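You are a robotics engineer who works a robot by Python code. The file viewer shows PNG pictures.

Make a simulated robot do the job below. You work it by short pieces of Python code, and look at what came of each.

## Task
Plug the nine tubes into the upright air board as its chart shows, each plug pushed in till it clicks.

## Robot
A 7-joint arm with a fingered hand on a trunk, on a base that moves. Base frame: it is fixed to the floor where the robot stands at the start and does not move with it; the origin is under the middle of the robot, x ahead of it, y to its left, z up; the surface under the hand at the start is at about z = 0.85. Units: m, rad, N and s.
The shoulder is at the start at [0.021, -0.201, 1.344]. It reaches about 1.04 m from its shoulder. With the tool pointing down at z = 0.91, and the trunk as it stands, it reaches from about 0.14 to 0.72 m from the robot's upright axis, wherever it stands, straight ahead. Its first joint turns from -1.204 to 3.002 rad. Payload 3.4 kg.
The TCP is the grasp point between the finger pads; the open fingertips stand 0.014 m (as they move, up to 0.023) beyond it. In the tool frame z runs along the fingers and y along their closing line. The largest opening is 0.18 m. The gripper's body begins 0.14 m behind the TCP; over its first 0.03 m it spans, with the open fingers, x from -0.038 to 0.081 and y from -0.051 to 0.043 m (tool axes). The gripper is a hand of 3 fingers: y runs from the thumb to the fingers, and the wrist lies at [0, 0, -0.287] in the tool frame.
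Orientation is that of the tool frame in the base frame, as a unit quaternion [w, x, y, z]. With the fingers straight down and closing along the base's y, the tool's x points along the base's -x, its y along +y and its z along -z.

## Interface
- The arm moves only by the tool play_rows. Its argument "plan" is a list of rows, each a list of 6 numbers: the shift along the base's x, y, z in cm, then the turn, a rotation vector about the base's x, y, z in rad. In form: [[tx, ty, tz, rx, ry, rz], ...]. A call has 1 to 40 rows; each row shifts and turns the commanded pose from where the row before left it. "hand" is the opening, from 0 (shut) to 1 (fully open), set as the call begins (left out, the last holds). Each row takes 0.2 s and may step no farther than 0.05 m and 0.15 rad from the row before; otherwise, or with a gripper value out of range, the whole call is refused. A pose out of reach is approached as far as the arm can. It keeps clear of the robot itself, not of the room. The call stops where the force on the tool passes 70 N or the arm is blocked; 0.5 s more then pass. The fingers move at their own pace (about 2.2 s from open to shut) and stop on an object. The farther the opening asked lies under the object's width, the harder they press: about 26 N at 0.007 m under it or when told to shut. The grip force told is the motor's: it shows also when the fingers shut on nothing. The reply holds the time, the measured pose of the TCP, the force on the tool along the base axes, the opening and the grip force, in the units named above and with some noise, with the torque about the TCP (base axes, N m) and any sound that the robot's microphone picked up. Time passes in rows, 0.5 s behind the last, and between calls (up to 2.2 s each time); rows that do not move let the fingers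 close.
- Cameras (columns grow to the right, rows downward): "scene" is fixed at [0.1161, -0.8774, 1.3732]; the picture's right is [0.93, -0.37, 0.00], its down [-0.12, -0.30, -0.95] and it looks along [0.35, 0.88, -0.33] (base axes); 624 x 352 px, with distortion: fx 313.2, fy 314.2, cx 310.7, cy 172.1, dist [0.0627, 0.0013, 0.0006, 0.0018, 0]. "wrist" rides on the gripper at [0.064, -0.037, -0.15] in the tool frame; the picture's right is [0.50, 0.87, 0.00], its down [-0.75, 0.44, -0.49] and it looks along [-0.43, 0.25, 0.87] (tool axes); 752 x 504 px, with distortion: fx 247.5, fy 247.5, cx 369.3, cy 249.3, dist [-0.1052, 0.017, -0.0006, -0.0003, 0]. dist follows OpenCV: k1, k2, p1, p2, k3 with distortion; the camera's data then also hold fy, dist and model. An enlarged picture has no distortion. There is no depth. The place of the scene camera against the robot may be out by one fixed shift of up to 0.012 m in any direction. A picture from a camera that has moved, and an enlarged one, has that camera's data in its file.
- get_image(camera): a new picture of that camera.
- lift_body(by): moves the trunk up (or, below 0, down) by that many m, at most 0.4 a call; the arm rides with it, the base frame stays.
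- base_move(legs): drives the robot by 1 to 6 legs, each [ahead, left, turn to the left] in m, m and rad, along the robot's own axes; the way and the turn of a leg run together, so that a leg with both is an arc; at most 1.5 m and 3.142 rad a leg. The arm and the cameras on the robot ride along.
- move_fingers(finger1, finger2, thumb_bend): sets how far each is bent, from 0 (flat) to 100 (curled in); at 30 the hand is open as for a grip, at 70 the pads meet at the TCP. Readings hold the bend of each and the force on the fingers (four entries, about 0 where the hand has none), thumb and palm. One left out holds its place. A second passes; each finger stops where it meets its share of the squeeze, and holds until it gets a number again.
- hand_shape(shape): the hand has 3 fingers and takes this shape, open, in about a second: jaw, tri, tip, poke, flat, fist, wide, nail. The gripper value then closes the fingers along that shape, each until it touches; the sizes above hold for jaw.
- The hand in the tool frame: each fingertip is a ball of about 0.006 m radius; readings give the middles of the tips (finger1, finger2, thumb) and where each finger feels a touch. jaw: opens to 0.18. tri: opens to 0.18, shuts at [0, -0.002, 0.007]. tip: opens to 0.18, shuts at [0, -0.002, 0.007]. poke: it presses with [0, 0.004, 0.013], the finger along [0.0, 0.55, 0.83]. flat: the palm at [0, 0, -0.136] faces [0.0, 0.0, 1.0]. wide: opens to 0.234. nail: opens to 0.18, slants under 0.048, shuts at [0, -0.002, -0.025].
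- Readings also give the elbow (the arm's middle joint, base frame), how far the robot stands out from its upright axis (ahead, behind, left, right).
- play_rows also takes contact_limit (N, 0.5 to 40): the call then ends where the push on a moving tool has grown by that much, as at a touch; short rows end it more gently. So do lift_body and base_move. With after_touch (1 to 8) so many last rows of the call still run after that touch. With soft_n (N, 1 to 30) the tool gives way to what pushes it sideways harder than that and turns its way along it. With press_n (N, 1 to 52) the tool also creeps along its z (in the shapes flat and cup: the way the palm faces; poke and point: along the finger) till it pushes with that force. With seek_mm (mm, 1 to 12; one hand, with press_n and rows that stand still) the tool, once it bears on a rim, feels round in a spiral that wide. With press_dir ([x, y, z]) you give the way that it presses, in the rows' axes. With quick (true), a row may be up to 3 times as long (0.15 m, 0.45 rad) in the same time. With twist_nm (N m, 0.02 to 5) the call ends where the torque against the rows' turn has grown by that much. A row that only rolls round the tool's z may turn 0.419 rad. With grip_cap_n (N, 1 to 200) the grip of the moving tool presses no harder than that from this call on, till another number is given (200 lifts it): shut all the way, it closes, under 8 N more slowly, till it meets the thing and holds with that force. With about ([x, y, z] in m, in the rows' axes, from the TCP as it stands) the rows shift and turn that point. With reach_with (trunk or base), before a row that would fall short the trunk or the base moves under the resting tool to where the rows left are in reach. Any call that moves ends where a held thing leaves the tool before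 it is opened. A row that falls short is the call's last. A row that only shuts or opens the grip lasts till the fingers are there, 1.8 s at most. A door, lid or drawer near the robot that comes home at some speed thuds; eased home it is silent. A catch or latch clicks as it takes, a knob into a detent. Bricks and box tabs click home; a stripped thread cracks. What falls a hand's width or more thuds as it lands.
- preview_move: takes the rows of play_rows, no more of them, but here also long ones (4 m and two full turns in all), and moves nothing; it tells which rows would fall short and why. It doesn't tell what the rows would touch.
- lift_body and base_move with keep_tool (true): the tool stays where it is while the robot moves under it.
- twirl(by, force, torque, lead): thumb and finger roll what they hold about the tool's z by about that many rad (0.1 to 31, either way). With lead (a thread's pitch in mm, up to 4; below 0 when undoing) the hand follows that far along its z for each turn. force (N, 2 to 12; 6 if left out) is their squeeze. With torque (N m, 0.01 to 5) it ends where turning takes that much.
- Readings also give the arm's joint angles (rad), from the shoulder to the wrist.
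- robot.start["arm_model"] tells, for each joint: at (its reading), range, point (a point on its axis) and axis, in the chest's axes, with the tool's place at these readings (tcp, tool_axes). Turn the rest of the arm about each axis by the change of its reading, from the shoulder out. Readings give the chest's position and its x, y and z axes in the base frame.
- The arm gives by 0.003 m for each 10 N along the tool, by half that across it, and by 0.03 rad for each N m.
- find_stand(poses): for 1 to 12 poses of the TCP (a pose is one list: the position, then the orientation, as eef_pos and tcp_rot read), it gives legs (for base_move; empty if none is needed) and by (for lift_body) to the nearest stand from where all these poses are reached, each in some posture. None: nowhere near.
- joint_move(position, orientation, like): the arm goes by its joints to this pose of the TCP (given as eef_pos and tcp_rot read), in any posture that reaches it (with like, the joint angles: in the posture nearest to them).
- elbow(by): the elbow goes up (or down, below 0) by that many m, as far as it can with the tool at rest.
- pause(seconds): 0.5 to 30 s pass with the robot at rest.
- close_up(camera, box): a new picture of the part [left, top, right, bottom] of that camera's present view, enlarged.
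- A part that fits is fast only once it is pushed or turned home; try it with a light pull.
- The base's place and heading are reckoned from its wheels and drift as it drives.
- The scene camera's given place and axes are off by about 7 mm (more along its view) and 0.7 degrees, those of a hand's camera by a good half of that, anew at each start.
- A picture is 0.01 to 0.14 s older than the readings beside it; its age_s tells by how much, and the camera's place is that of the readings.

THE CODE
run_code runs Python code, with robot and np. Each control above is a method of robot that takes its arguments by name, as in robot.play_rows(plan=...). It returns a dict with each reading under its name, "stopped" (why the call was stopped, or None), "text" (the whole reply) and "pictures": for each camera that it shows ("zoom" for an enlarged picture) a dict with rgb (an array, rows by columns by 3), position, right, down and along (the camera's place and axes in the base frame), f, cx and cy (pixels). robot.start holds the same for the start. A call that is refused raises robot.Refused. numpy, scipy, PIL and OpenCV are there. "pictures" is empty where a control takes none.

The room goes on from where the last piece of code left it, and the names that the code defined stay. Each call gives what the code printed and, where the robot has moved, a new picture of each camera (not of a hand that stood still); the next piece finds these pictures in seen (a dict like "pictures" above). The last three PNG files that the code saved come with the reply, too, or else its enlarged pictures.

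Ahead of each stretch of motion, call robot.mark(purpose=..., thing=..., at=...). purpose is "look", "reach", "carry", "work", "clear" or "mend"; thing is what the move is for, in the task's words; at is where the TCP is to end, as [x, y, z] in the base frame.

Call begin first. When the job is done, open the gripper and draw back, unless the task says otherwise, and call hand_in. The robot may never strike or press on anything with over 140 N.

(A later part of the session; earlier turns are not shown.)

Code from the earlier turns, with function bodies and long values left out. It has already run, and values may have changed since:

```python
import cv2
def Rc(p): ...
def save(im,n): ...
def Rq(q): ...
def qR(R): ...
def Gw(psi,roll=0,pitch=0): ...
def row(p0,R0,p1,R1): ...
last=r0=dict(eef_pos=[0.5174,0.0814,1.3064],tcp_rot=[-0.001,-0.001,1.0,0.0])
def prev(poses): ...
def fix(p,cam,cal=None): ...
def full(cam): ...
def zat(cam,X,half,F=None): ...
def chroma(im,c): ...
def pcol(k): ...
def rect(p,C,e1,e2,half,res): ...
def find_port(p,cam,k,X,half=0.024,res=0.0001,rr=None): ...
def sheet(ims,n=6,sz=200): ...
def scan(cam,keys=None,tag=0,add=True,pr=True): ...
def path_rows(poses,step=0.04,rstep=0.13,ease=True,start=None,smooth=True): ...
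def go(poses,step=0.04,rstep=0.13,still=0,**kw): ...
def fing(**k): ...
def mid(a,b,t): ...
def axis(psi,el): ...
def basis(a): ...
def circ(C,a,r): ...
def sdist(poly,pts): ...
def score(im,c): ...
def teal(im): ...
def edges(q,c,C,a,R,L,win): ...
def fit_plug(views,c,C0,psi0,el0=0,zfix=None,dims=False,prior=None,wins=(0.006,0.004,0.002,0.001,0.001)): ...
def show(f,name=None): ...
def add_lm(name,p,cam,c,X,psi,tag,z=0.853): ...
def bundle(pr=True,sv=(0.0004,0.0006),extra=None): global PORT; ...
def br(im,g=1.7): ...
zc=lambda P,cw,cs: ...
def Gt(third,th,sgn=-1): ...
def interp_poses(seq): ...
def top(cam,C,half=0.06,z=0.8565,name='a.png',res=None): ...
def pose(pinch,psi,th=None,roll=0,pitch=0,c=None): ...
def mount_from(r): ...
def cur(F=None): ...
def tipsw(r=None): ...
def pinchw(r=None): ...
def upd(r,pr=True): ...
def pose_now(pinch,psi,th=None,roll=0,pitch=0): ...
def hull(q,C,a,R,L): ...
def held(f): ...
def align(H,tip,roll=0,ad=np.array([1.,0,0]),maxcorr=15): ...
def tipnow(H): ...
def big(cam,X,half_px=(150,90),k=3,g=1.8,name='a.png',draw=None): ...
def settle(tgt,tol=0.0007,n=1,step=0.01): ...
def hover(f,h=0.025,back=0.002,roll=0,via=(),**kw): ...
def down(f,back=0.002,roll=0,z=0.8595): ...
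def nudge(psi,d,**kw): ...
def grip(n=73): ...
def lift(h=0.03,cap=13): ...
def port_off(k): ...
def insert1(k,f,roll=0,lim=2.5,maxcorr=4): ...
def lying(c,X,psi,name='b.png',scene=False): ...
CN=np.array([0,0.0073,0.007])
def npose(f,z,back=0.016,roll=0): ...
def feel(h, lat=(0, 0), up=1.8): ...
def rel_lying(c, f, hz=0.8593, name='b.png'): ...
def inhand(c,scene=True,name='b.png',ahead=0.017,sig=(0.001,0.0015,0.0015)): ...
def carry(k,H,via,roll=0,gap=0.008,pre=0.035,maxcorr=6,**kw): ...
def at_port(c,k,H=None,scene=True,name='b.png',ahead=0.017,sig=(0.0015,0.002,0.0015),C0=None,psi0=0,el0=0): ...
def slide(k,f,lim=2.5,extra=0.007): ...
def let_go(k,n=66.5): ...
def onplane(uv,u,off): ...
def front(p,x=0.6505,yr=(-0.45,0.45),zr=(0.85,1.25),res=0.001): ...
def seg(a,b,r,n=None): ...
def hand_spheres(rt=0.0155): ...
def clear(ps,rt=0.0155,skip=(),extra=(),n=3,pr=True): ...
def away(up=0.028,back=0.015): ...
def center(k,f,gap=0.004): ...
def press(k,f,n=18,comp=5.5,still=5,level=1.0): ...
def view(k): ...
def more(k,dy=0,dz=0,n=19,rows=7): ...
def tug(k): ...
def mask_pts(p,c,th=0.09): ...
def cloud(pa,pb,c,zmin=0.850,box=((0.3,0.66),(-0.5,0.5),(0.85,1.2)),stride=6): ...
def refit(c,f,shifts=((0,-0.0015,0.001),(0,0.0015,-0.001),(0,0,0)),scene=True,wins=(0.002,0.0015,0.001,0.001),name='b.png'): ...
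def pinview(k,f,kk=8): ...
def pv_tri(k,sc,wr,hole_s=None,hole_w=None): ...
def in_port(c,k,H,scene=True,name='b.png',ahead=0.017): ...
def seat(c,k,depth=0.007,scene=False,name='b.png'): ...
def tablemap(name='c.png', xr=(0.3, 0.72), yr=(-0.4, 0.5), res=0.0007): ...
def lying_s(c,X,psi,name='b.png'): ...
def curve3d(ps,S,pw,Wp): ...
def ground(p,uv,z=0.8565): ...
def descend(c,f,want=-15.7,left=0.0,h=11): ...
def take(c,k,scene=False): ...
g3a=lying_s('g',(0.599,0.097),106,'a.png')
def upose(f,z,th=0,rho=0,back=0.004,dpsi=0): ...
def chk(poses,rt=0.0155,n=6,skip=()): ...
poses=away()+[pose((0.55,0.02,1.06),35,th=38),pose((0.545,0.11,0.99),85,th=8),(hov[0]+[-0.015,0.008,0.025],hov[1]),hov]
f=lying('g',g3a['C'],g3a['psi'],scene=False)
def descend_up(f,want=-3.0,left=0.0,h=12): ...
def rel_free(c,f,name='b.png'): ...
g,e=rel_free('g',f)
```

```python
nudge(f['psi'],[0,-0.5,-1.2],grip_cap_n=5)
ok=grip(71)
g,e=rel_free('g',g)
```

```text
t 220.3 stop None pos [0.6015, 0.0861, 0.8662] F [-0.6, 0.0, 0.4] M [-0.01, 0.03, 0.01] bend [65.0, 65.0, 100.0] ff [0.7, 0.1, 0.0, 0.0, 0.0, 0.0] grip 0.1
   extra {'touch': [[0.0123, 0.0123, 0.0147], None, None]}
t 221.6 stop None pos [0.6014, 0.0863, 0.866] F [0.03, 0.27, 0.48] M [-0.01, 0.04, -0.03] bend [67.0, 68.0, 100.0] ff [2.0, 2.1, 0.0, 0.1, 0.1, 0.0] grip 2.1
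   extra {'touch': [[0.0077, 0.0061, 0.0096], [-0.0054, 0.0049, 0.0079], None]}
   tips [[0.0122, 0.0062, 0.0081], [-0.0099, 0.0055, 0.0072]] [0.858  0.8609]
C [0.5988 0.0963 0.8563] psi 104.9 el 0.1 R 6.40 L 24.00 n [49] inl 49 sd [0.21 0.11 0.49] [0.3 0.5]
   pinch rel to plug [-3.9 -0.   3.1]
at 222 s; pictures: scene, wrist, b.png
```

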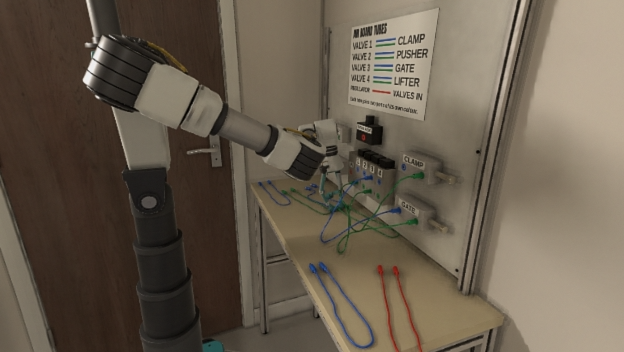

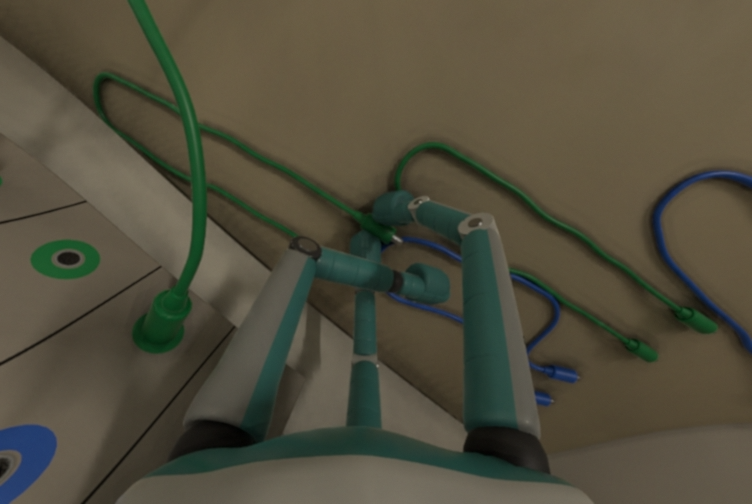

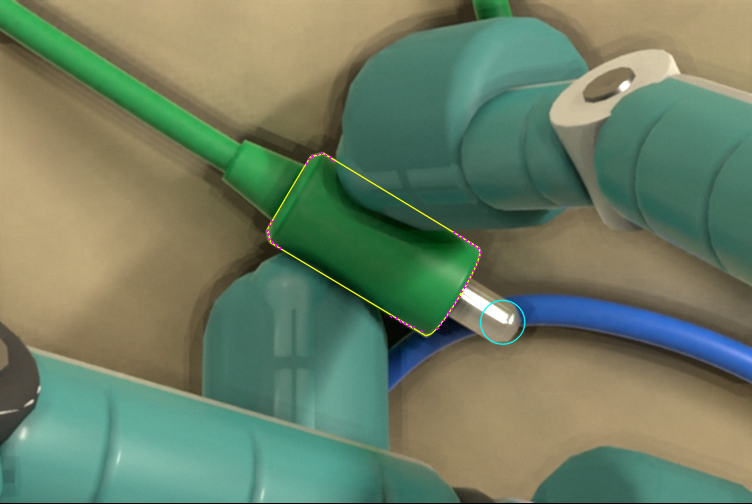

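```python
CU=np.array([0,0.0055,0.007])
def up(x,y,z,psi,rho=0,th=-10): return pose((x,y,z),psi,th=th,roll=-rho,c=CU)
pw=pinchw()
poses=[up(pw[0]-0.002,pw[1],pw[2]+0.008,104.6,5),up(pw[0]-0.015,pw[1],pw[2]+0.022,105,5),up(0.53,0.085,0.885,110,3),up(0.455,0.04,0.885,106,0),up(0.433,0.06,0.875,97,0),up(0.425,0.125,0.8635,95,0)]
if chk(poses,rt=0.0155):
    robot.mark(purpose='carry',thing='outer plug of the green tube, out from the board into the open',at=[0.425,0.125,0.86])
    go(poses,step=0.028,still=1)
    X=pinchw()+axis(np.radians(95),0)*0.004
    save(br(zat('wrist',X,0.03)['rgb']),'b.png'); a=tablemap()
```

```text
min clearance per leg [12, 12, 16, 59, 102, 125]
   every row is in reach
t 222.9 stop stopped in row 5: the held thing left the tool; the commanded pose is now the measured one pos [0.56, 0.0835, 0.8892] F [0.1, -0.8, 0.4] M [0.03, 0.03, -0.03] bend [68.0, 71.0, 100.0] ff [0.0, 0.0, 0.0, 0.0, 0.0, 0.1] grip 0.1
   extra {'stopped in row 5': 'the held thing left the tool; the commanded pose is now the measured one'}
   err mm [136.3 -37.8  17.9] deg [ 0.77 -4.05 12.53] q [1.023, 0.077, -1.381, 1.506, 0.855, -1.773, -0.543]
at 223 s; pictures: scene, wrist, b.png, c.png
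```

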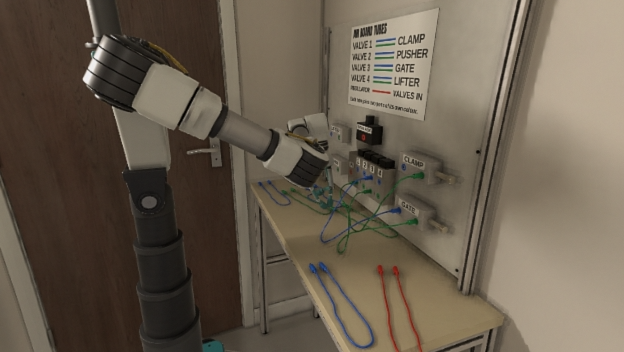

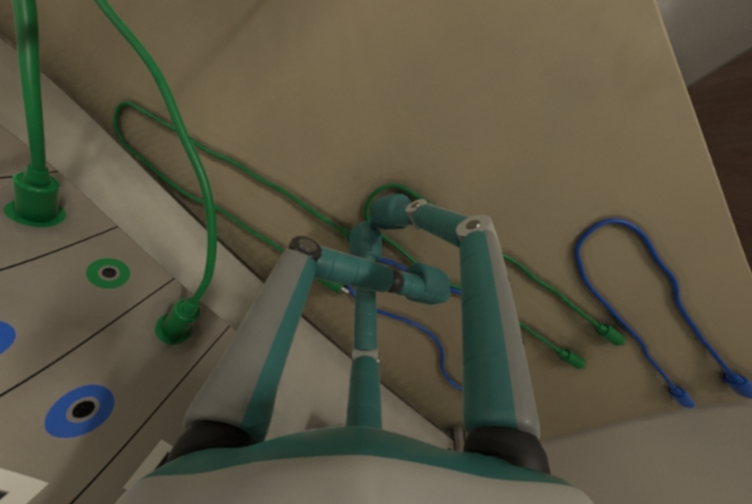

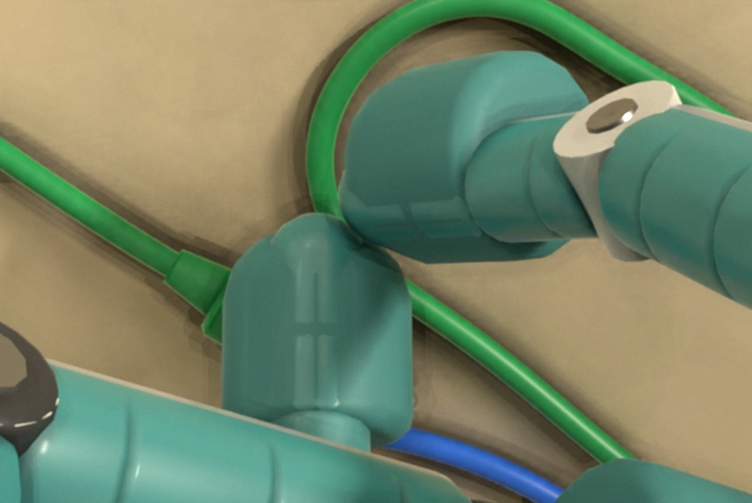

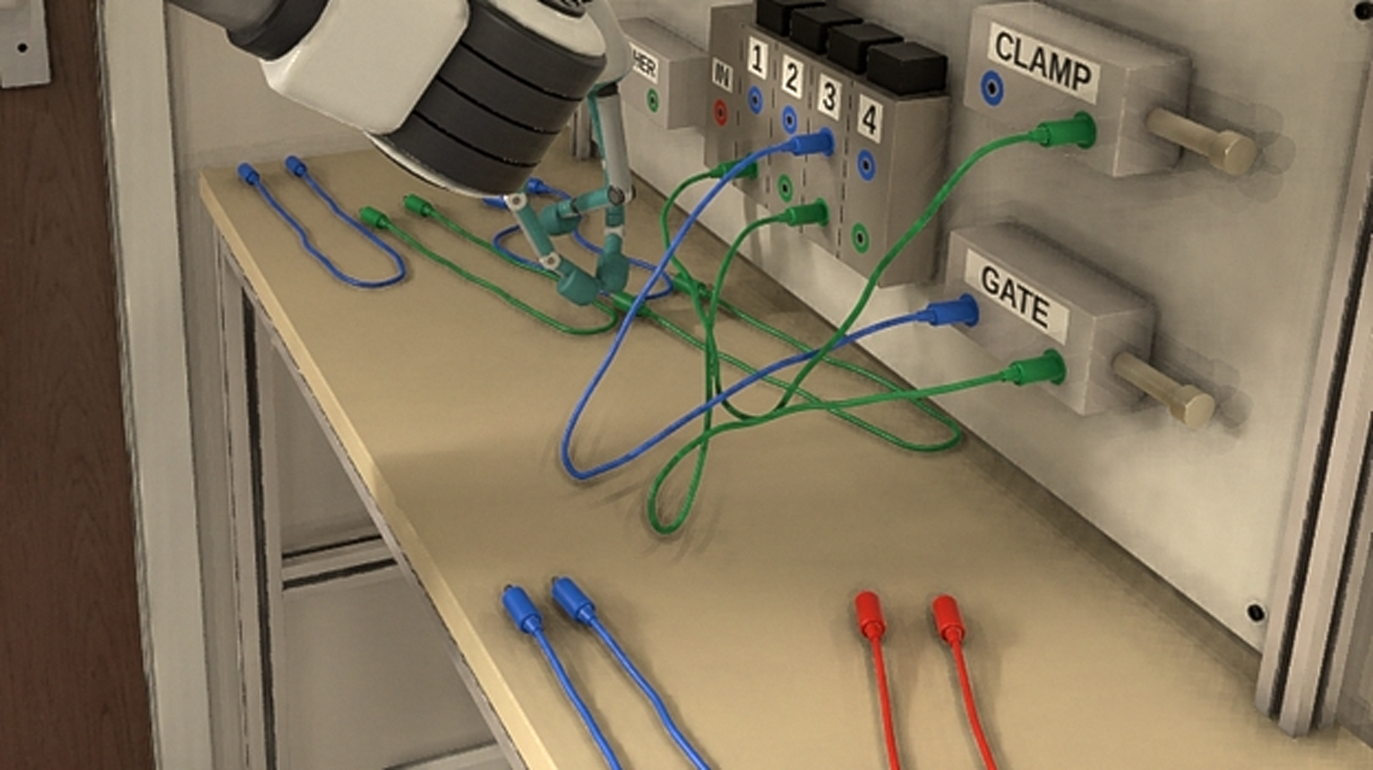

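```python
robot.mark(purpose='mend',thing='outer plug of the green tube lying by the board, pinch again at the neck',at=[0.592,0.078,0.86])
fing(finger1=66.3,finger2=66.3)
f=lying('g',(0.587,0.096),108,scene=True)
top('wrist',(0.59,0.09),half=0.05,name='a.png');
```

```text
t 223.8 stop None pos [0.5586, 0.0831, 0.8895] F [0.0, 0.03, 0.14] M [0.0, 0.01, 0.03] bend [66.0, 67.0, 100.0] ff [0.1, 0.0, 0.1, 0.0, 0.1, 0.1] grip 0.0
C [0.5857 0.096  0.8565] psi 109.0 el 0.0 R 6.40 L 24.00 n [26, 80] inl 63 sd [0.04 0.06 0.02] [0.4 0.1]
pinch rel to plug [ 0.9 29.1 25.5]
at 224 s; pictures: scene, wrist, b.png, a.png
```

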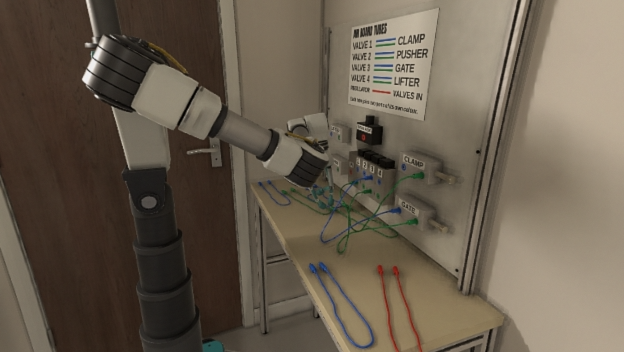

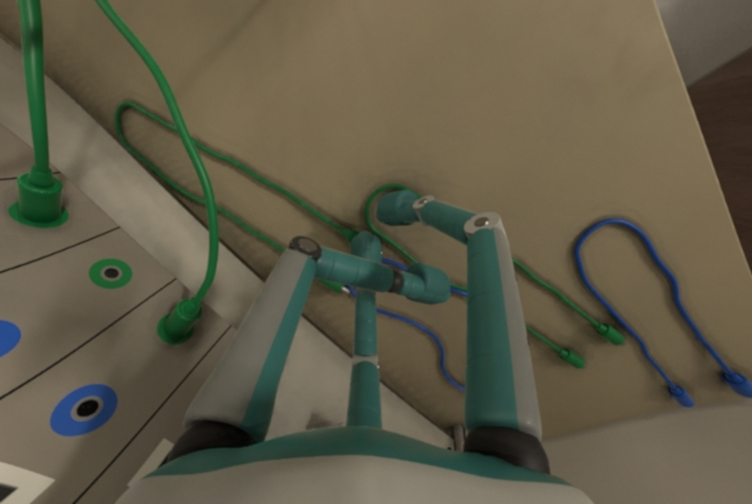

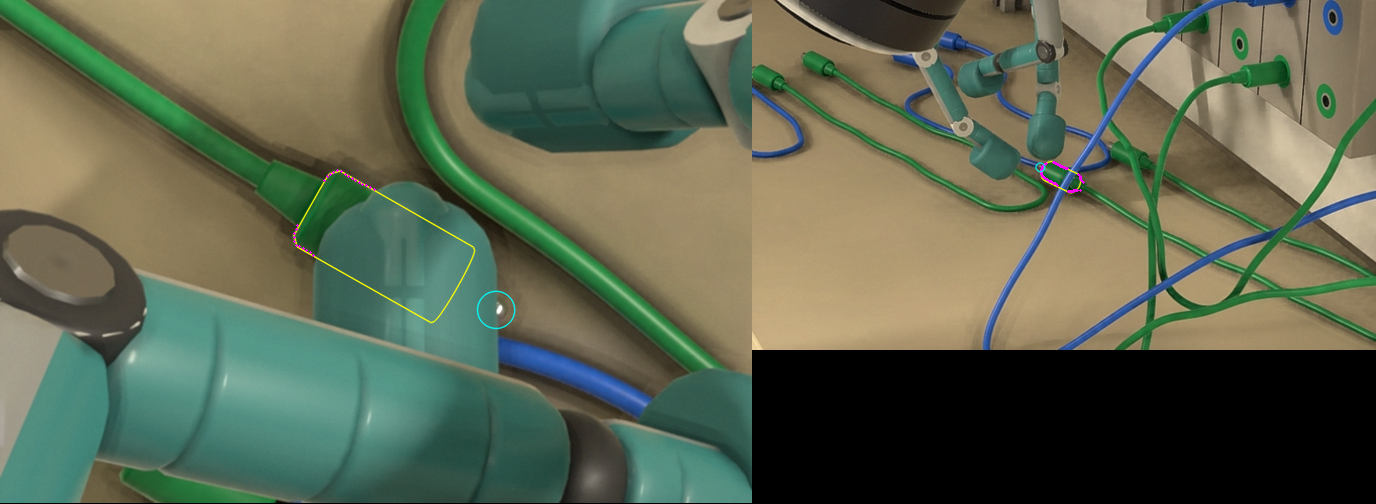

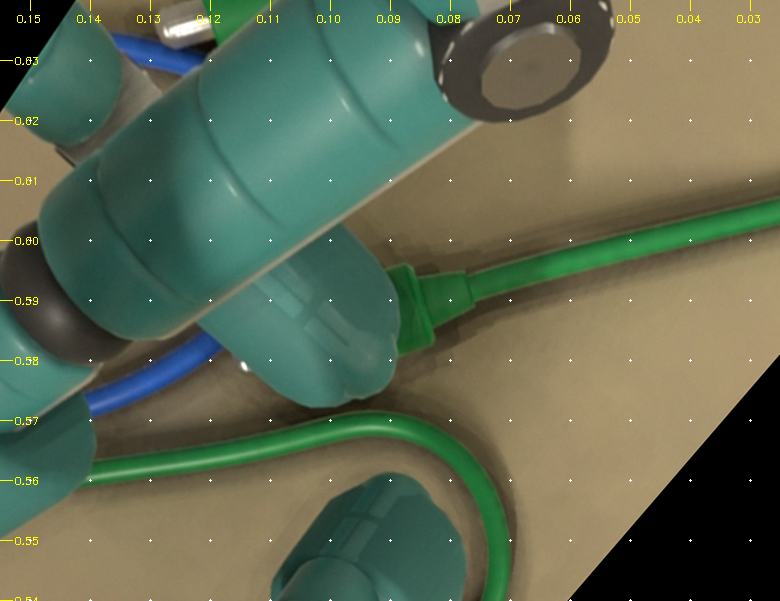

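```python
def uneck(f,z,th=0,rho=0,back=0.014,dpsi=0):
    a=axis(np.radians(f['psi']),0); G=f['C']-a*back; G[2]=z; return pose(G,f['psi']+dpsi,th=th,roll=-rho,c=np.array([0,0.0078,0.007]))
for th in (-10,-5,0,10,20):
    for rho in (0,3,6):
        print(th,rho,end=''); clear(uneck(f,0.859,th,rho),rt=0.016)
```

```text
-10 0   clear [(5, '1gtube', 'thprox'), (17, '1gplug', 'thprox'), (20, 'valve', 'palm')]
-10 3   clear [(3, '1gtube', 'thprox'), (21, '1gplug', 'thprox'), (22, 'valve', 'f2prox')]
-10 6   clear [(4, '1gtube', 'thprox'), (25, '1gplug', 'thprox'), (25, 'valve', 'f2prox')]
-5 0   clear [(-4, '1gtube', 'thprox'), (10, '1gplug', 'thprox'), (14, 'reg', 'wrist')]
-5 3   clear [(-6, '1gtube', 'thprox'), (15, '1gplug', 'thprox'), (18, 'valve', 'f2prox')]
-5 6   clear [(-6, '1gtube', 'thprox'), (20, '1gplug', 'thprox'), (20, 'valve', 'f2prox')]
0 0   clear [(-11, '1gtube', 'thprox'), (-1, 'reg', 'wrist'), (5, '1gplug', 'thprox')]
0 3   clear [(-10, '1gtube', 'thprox'), (11, '1gplug', 'thprox'), (14, 'reg', 'wrist')]
0 6   clear [(-8, '1gtube', 'thprox'), (16, '1gplug', 'thprox'), (17, 'valve', 'f2prox')]
10 0   clear [(-17, 'reg', 'wrist'), (0, 'valve', 'palm'), (3, '1gtube', 'palm')]
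10 3   clear [(-3, 'reg', 'wrist'), (3, '1gtube', 'palm'), (8, '1gplug', 'palm')]
10 6   clear [(3, '1gtube', 'palm'), (11, 'reg', 'wrist'), (12, 'valve', 'f2prox')]
20 0   clear [(-33, 'reg', 'wrist'), (-10, 'sol', 'wrist'), (-9, 'valve', 'palm')]
20 3   clear [(-20, 'reg', 'wrist'), (-1, 'sol', 'wrist'), (-1, 'valve', 'palm')]
20 6   clear [(-6, 'reg', 'wrist'), (2, '1gtube', 'palm'), (3, '1gplug', 'f2prox')]
at 224 s; pictures: none, as the robot has not moved
```

```python
t=uneck(f,0.871,-7,2,back=0.013)
p,R=cur(); t0=(t[0]+[-0.008,0.002,0.009],t[1])
go([t0,t],step=0.02,still=0,grip_cap_n=12)
e=Gw(f['psi']).T@(pinchw()-f['C'])*1000; print(e.round(1))
feel((tipsw()[:2,2].min()-0.858)*1000,up=0.6)
g,e=rel_free('g',f)
```

```text
t 225.1 stop None pos [0.5923, 0.0775, 0.8781] F [1.1, -0.2, -0.3] M [0.04, -0.02, -0.03] bend [66.0, 66.0, 100.0] ff [0.1, 0.0, 0.1, 0.0, 0.0, 0.0] grip 0.1
   err mm [-0.2  0.7  0.1] deg [-0.03 -0.17 -0.21] q [1.049, 0.059, -1.354, 1.356, 0.908, -1.691, -0.679]
[-12.2  -0.4  13.8]
t 228.5 stop None pos [0.5901, 0.0772, 0.8667] F [-0.1, 1.0, 2.1] M [0.0, 0.01, -0.03] bend [66.0, 66.0, 100.0] ff [1.7, 0.0, 0.0, 0.0, 0.0, 0.0] grip 0.7
   extra {'touch': [[0.0117, 0.0102, 0.0153], None, None], 'a touch in row 11; it went on from row 13': ''}
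   tips [[0.0142, 0.0068, 0.0077], [-0.0132, 0.0076, 0.007]] [0.8587 0.8604]
C [0.5853 0.0973 0.855 ] psi 108.4 el 0.1 R 6.40 L 24.00 n [81] inl 76 sd [0.18 0.24 0.61] [0.4 0.5]
   pinch rel to plug [-14.1   1.7   4.3]
at 229 s; pictures: scene, wrist, b.png
```

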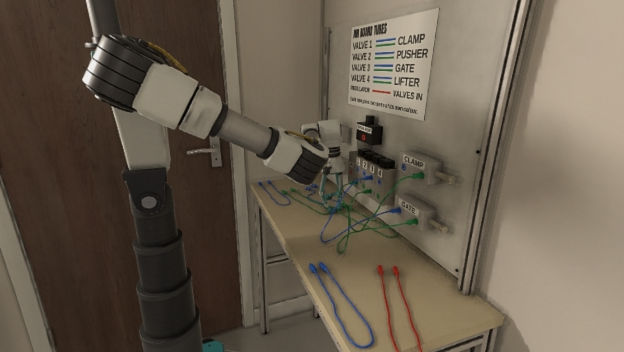

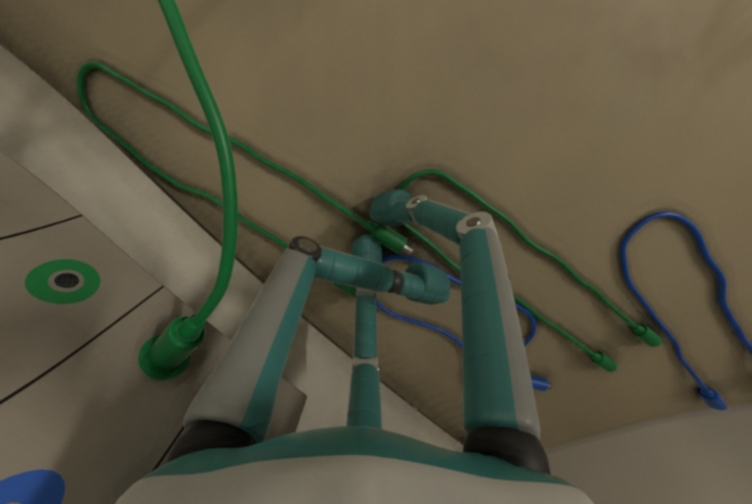

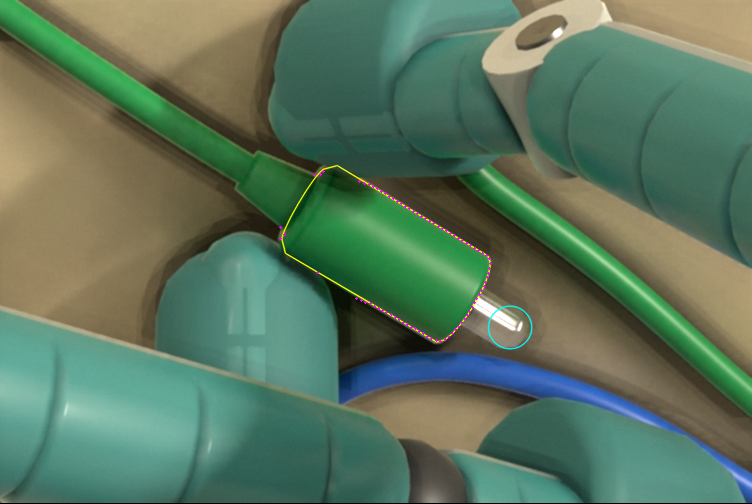

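```python
nudge(f['psi'],[0.7,-1.2,0.7])
ok=grip(73)
if ok:
    rows=[[0,0,0.25,0,0,0],[-0.2,0,0.55,0,0,0],[-0.5,0,0.5,0,0,0]]
    upd(robot.play_rows(plan=rows)); print(last['fingertips'])
save(br(zat('wrist',pinchw()+[0,0.01,0],0.025)['rgb']),'b.png')
a=zat('scene',pinchw(),0.03); save(cv2.resize(br(a['rgb'],1.5),None,fx=2,fy=2,interpolation=cv2.INTER_CUBIC),'a.png')
```

```text
t 229.6 stop None pos [0.5913, 0.0778, 0.8682] F [0.0, 0.0, -0.7] M [0.01, 0.01, -0.02] bend [66.0, 66.0, 100.0] ff [0.0, 0.1, 0.0, 0.0, 0.0, 0.1] grip 0.1
t 230.6 stop None pos [0.5914, 0.0777, 0.8683] F [-0.07, 0.1, -0.04] M [-0.01, -0.02, 0.02] bend [70.0, 71.0, 100.0] ff [6.4, 6.6, 0.0, 0.0, 0.0, 0.0] grip 6.5
   extra {'touch': [[0.0029, 0.0043, 0.0115], [-0.0024, 0.0033, 0.0109], None]}
   tips [[0.0062, 0.002, 0.0048], [-0.0049, 0.0013, 0.0054]] [0.8622 0.8621]
t 231.7 stop None pos [0.5839, 0.0775, 0.8794] F [0.6, 0.7, 0.1] M [-0.01, 0.01, -0.01] bend [70.0, 71.0, 100.0] ff [6.6, 7.1, 0.0, 0.0, 0.0, 0.1] grip 6.8
   extra {'touch': [[0.002, 0.0058, 0.0106], [-0.0024, 0.0046, 0.0113], None]}
[[0.0052, 0.0042, 0.0057], [-0.0046, 0.0022, 0.0047], [0.0002, 0.054, -0.0384]]
at 232 s; pictures: scene, wrist, b.png, a.png
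```

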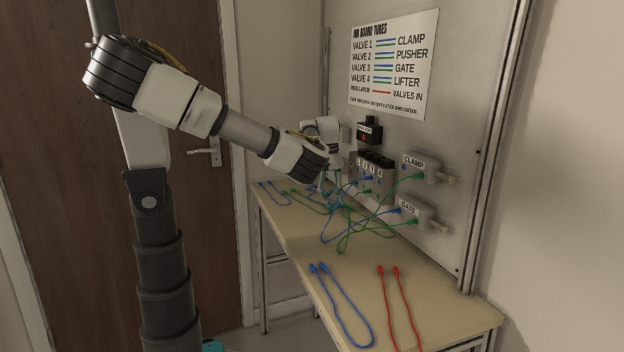

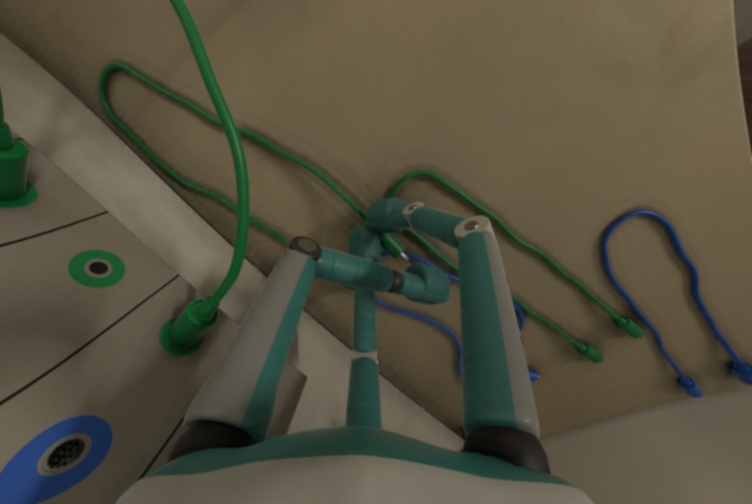

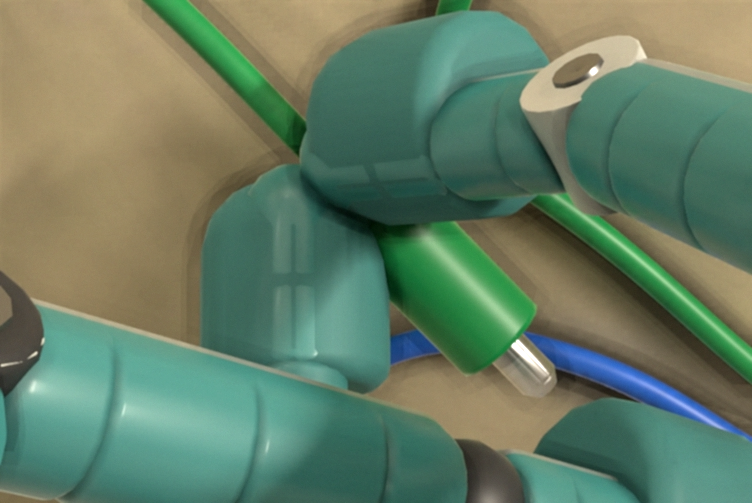

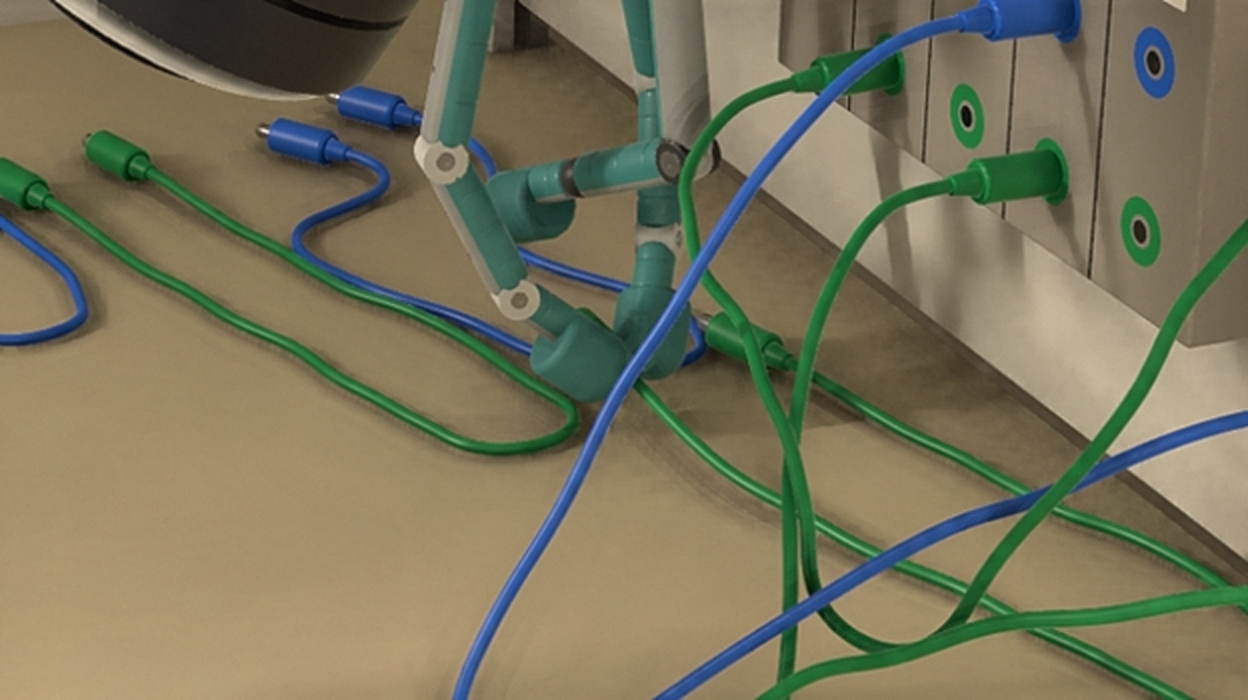

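```python
CU=np.array([0,0.003,0.005])
poses=[up(0.565,0.082,0.885,110,2,-7),up(0.52,0.075,0.886,112,0,-7),up(0.455,0.03,0.886,110,0,-5),up(0.432,0.05,0.877,102,0,-3),up(0.425,0.108,0.865,100,0,0)]
if chk(poses,rt=0.0155):
    robot.mark(purpose='carry',thing='outer plug of the green tube, out from the board into the open',at=[0.425,0.108,0.865])
    go(poses,step=0.025,still=1)
    X=pinchw()+axis(np.radians(95),0)*0.018
    save(br(zat('wrist',X,0.03)['rgb']),'b.png'); a=tablemap()
```

```text
min clearance per leg [1, 19, 61, 99, 120]
   every row is in reach
t 233.1 stop stopped in row 6: the held thing left the tool; the commanded pose is now the measured one pos [0.5159, 0.0702, 0.8904] F [1.2, -0.3, 0.6] M [0.0, 0.01, 0.0] bend [71.0, 73.0, 100.0] ff [0.1, 0.0, 0.0, 0.0, 0.1, 0.0] grip 0.1
   extra {'stopped in row 6': 'the held thing left the tool; the commanded pose is now the measured one'}
   err mm [ 89.8 -35.3  21.8] deg [-6.39 -2.03 11.8 ] q [1.009, 0.162, -1.377, 1.665, 0.951, -1.799, -0.553]
at 234 s; pictures: scene, wrist, b.png, c.png
```

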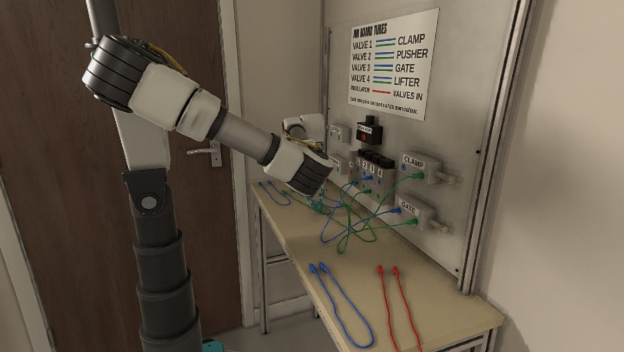

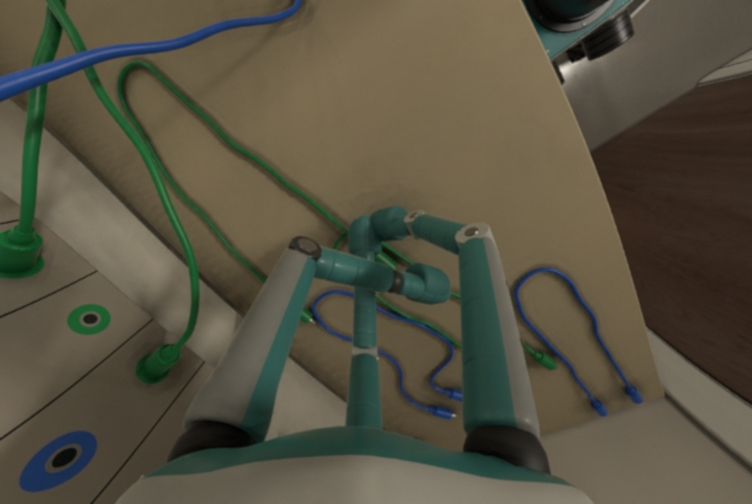

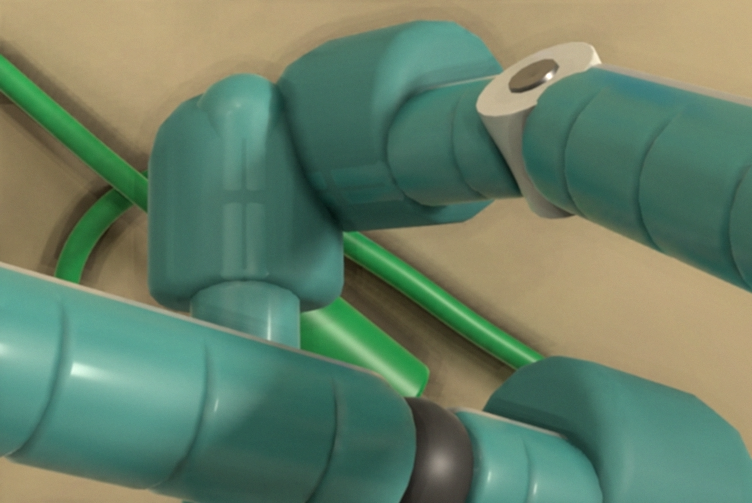

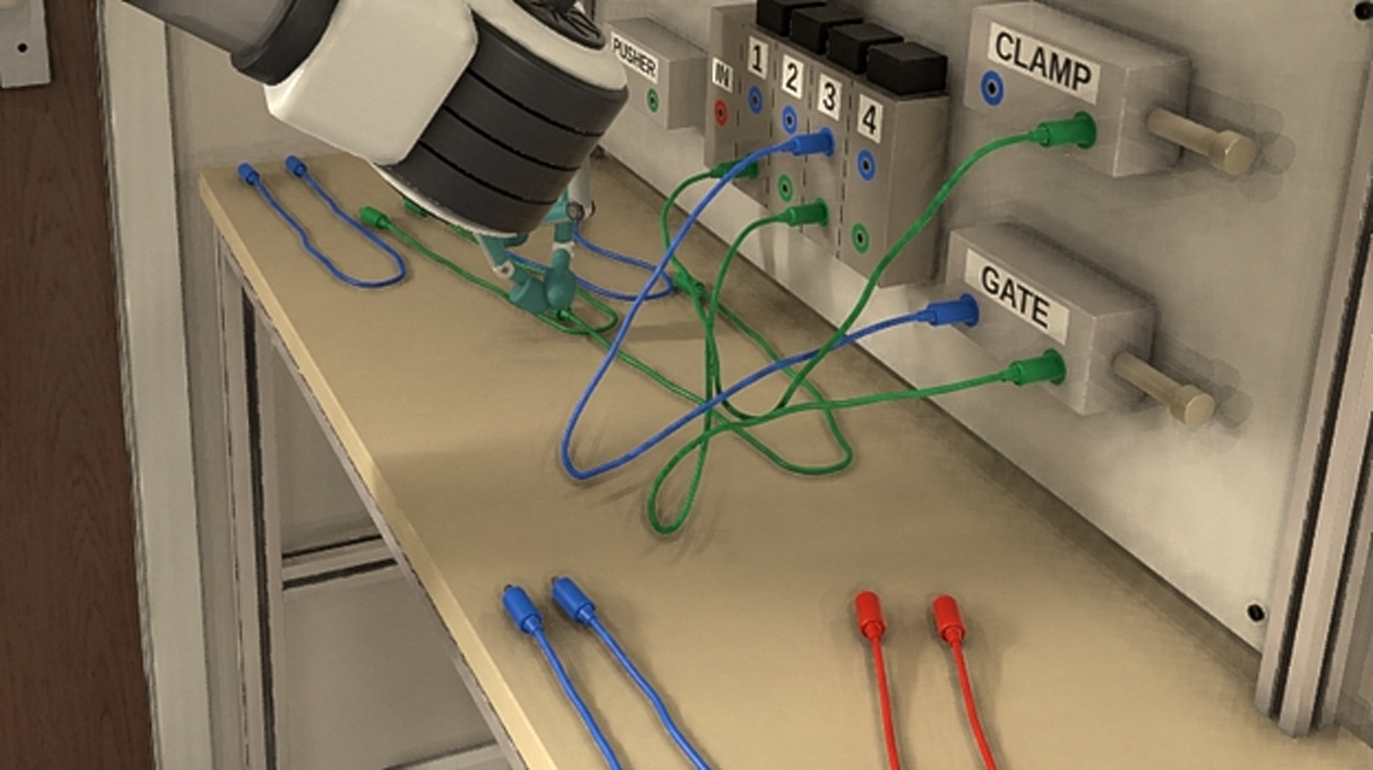

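```python
robot.mark(purpose='mend',thing='outer plug of the green tube, take it again',at=[0.535,0.095,0.86])
fing(finger1=66.5,finger2=66.5)
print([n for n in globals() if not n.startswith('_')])
top('wrist',(0.53,0.10),half=0.05,name='a.png')
f=lying('g',(0.527,0.113),110,scene=False)
```

```text
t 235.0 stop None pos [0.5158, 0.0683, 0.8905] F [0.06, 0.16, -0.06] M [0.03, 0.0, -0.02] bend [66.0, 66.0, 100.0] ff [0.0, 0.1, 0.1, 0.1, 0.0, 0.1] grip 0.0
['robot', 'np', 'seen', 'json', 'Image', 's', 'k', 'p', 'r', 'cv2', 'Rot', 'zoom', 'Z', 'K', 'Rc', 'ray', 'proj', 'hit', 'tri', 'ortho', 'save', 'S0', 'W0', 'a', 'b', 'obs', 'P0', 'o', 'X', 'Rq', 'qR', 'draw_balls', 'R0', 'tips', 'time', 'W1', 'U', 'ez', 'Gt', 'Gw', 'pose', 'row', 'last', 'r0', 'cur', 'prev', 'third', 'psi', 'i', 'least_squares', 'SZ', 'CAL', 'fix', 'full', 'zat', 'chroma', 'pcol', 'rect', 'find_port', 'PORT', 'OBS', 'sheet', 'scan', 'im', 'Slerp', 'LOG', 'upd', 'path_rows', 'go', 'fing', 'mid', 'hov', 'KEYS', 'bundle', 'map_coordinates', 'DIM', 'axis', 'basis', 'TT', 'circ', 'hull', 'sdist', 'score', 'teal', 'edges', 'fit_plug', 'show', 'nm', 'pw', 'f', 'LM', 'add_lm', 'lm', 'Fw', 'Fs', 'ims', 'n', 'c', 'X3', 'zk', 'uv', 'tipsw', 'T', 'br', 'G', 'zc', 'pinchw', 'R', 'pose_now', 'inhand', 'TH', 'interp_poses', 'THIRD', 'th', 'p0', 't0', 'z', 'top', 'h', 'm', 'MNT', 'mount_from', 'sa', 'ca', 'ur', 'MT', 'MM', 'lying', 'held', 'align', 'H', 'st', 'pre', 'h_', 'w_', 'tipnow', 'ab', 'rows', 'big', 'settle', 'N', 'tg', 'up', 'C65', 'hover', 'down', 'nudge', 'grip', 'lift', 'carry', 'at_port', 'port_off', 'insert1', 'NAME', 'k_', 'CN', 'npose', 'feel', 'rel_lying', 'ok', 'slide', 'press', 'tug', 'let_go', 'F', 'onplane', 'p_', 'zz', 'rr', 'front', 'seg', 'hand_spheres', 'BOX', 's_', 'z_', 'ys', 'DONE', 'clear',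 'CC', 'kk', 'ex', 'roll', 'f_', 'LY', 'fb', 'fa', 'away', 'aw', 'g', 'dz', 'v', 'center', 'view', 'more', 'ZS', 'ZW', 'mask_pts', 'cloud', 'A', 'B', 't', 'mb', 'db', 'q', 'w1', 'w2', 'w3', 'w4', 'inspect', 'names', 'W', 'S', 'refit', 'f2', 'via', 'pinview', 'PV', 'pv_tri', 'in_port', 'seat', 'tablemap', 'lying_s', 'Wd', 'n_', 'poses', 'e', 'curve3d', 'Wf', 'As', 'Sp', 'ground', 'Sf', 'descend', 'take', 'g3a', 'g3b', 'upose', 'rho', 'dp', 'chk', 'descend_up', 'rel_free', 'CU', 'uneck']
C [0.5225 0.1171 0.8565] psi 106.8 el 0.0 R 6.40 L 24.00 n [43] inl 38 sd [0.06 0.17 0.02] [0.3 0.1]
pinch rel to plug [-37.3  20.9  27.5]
at 235 s; pictures: scene, wrist, a.png, b.png
```

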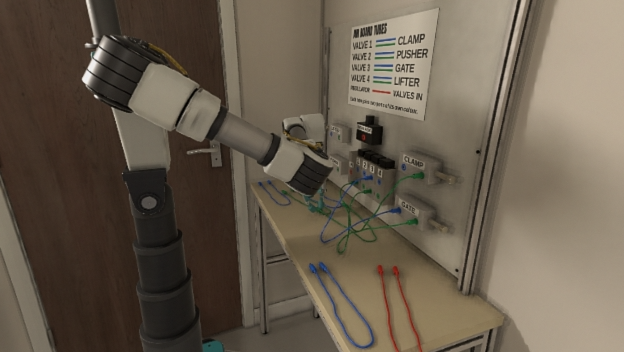

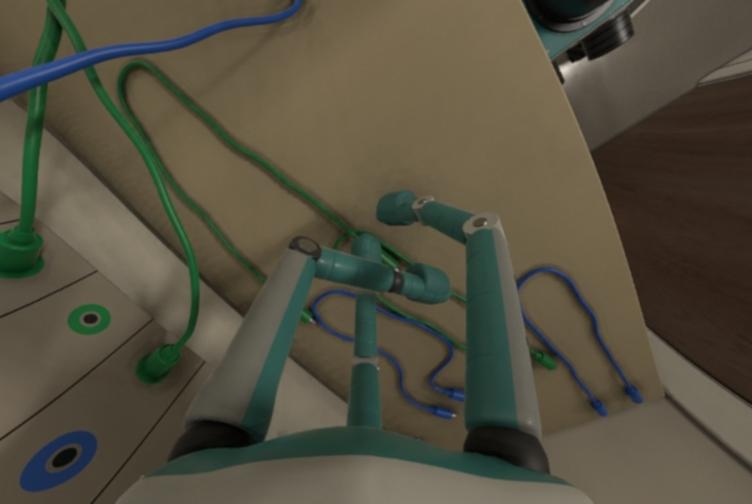

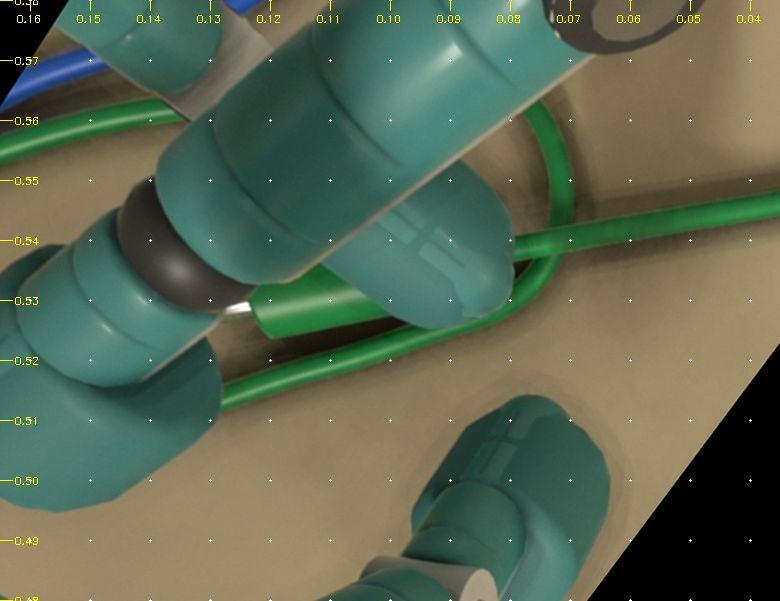

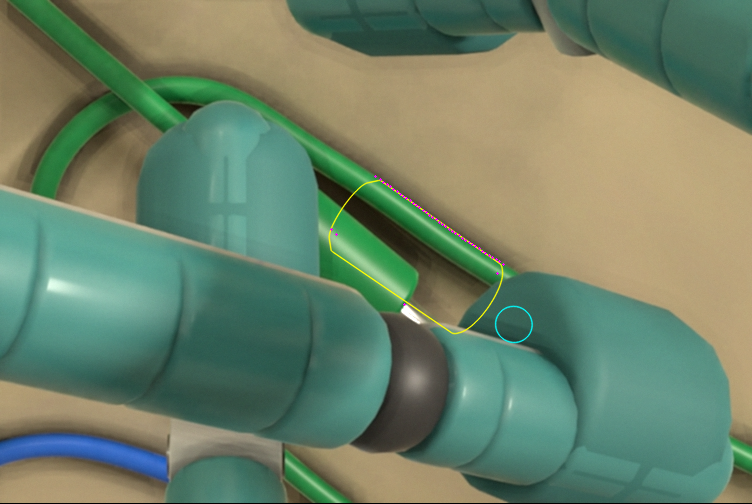

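```python
hov=pose((0.533,0.135,0.89),90,c=CN)
poses=[pose((0.52,0.105,0.895),100,th=20,c=CN),hov]
if chk(poses):
    clear(pose((0.543,0.094,0.859),80,c=CN))
    go(poses,step=0.03,still=1)
    top('wrist',(0.535,0.11),half=0.05,z=0.8525,name='a.png')
    f=lying('g',(0.531,0.110),101,scene=False)
```

```text
min clearance per leg [49, 13]
   every row is in reach
   clear [(27, '3gtube', 'palm'), (33, '1gtube', 'f2prox'), (44, '3btube', 'palm')]
t 237.6 stop None pos [0.5326, 0.125, 0.886] F [0.0, -0.1, 0.1] M [0.02, 0.0, -0.01] bend [66.0, 66.0, 100.0] ff [0.1, 0.0, 0.0, 0.0, 0.0, 0.1] grip 0.0
   err mm [ 0.3  0.9 -1.8] deg [-0.16 -0.02 -0.12] q [0.606, 0.387, -0.887, 1.707, 1.265, -1.115, -0.745]
C [0.5324 0.1117 0.8565] psi 101.8 el 0.0 R 6.39 L 24.00 n [108] inl 107 sd [0.03 0.06 0.02] [0.2 0.1]
pinch rel to plug [24.1 -5.9 32.6]
at 238 s; pictures: scene, wrist, a.png, b.png
```

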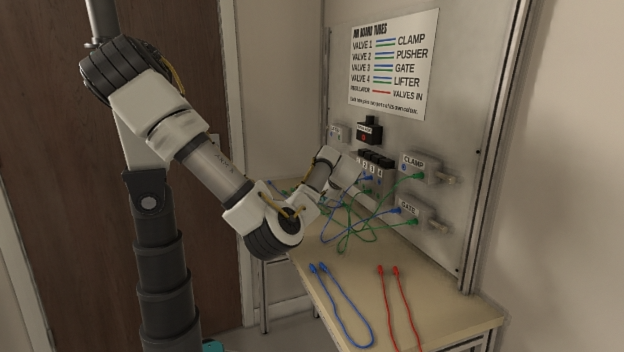

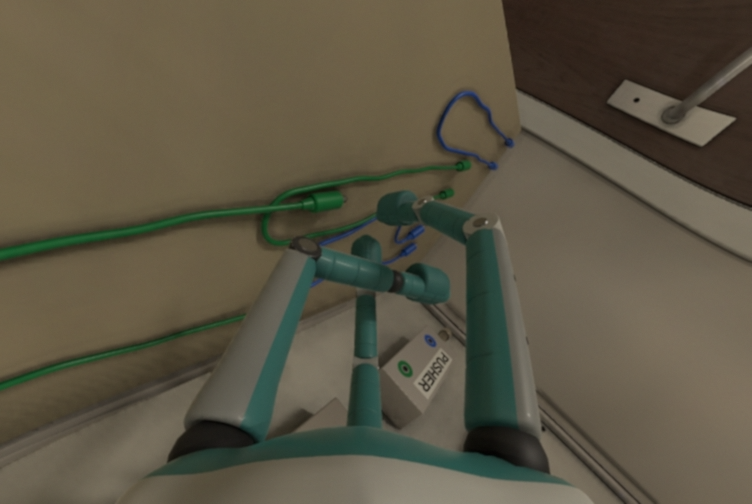

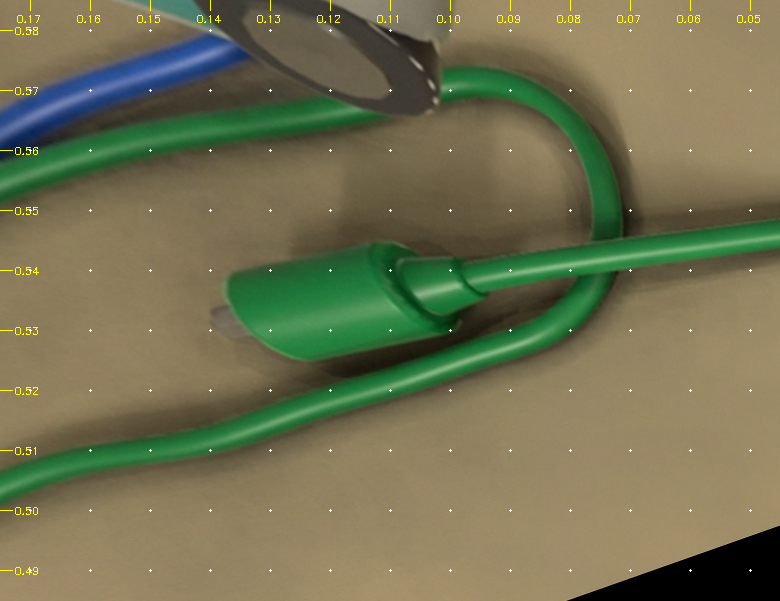

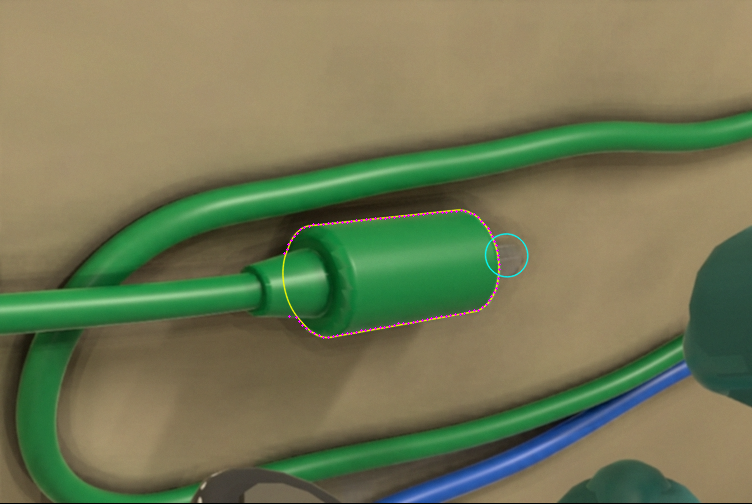

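```python
tp=np.array([0.0135,0.008,0.0075])   # finger1 tip in the tool frame
def f1pose(X,psi,roll): return pose(X,psi,roll=roll,c=tp)
a1=f1pose((0.5205,0.139,0.868),88,-14); clear(a1)
robot.mark(purpose='mend',thing='outer plug of the green tube, turn it away from the other tube',at=[0.556,0.125,0.86])
go([a1],step=0.02,still=0); print(tipsw()[:2])
feel((tipsw()[0,2]-0.8578)*1000,up=1.5); print(tipsw()[:2])
save(br(zat('wrist',[0.527,0.125,0.8565],0.03)['rgb']),'b.png')
```

```text
clear [(37, '1gtube', 'f2prox'), (53, '3gtube', 'palm'), (59, '3btube', 'flange')]
t 238.9 stop None pos [0.5316, 0.1267, 0.8704] F [-0.1, -0.8, -0.3] M [0.01, 0.03, -0.01] bend [66.0, 66.0, 100.0] ff [0.0, 0.0, 0.1, 0.0, 0.0, 0.0] grip 0.1
   err mm [-0.5 -0.5 -0.2] deg [0.08 0.28 0.1 ] q [0.485, 0.421, -0.92, 1.813, 1.011, -0.934, -0.785]
[[0.5198 0.1384 0.8692]
 [0.5457 0.1371 0.8743]]
t 242.1 stop None pos [0.5316, 0.1282, 0.861] F [-0.2, -0.1, 1.2] M [-0.01, -0.01, -0.01] bend [66.0, 66.0, 100.0] ff [1.5, 0.1, 0.0, 0.0, 0.1, 0.0] grip 0.3
   extra {'touch': [[0.0155, 0.0039, 0.0152], None, None], 'a touch in row 10; it went on from row 13': ''}
   tips [[0.0129, 0.0066, 0.0075], [-0.0131, 0.0078, 0.0071]] [0.8566 0.8639]
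[[0.5202 0.1371 0.8566]
 [0.5452 0.1367 0.8639]]
at 242 s; pictures: scene, wrist, b.png
```

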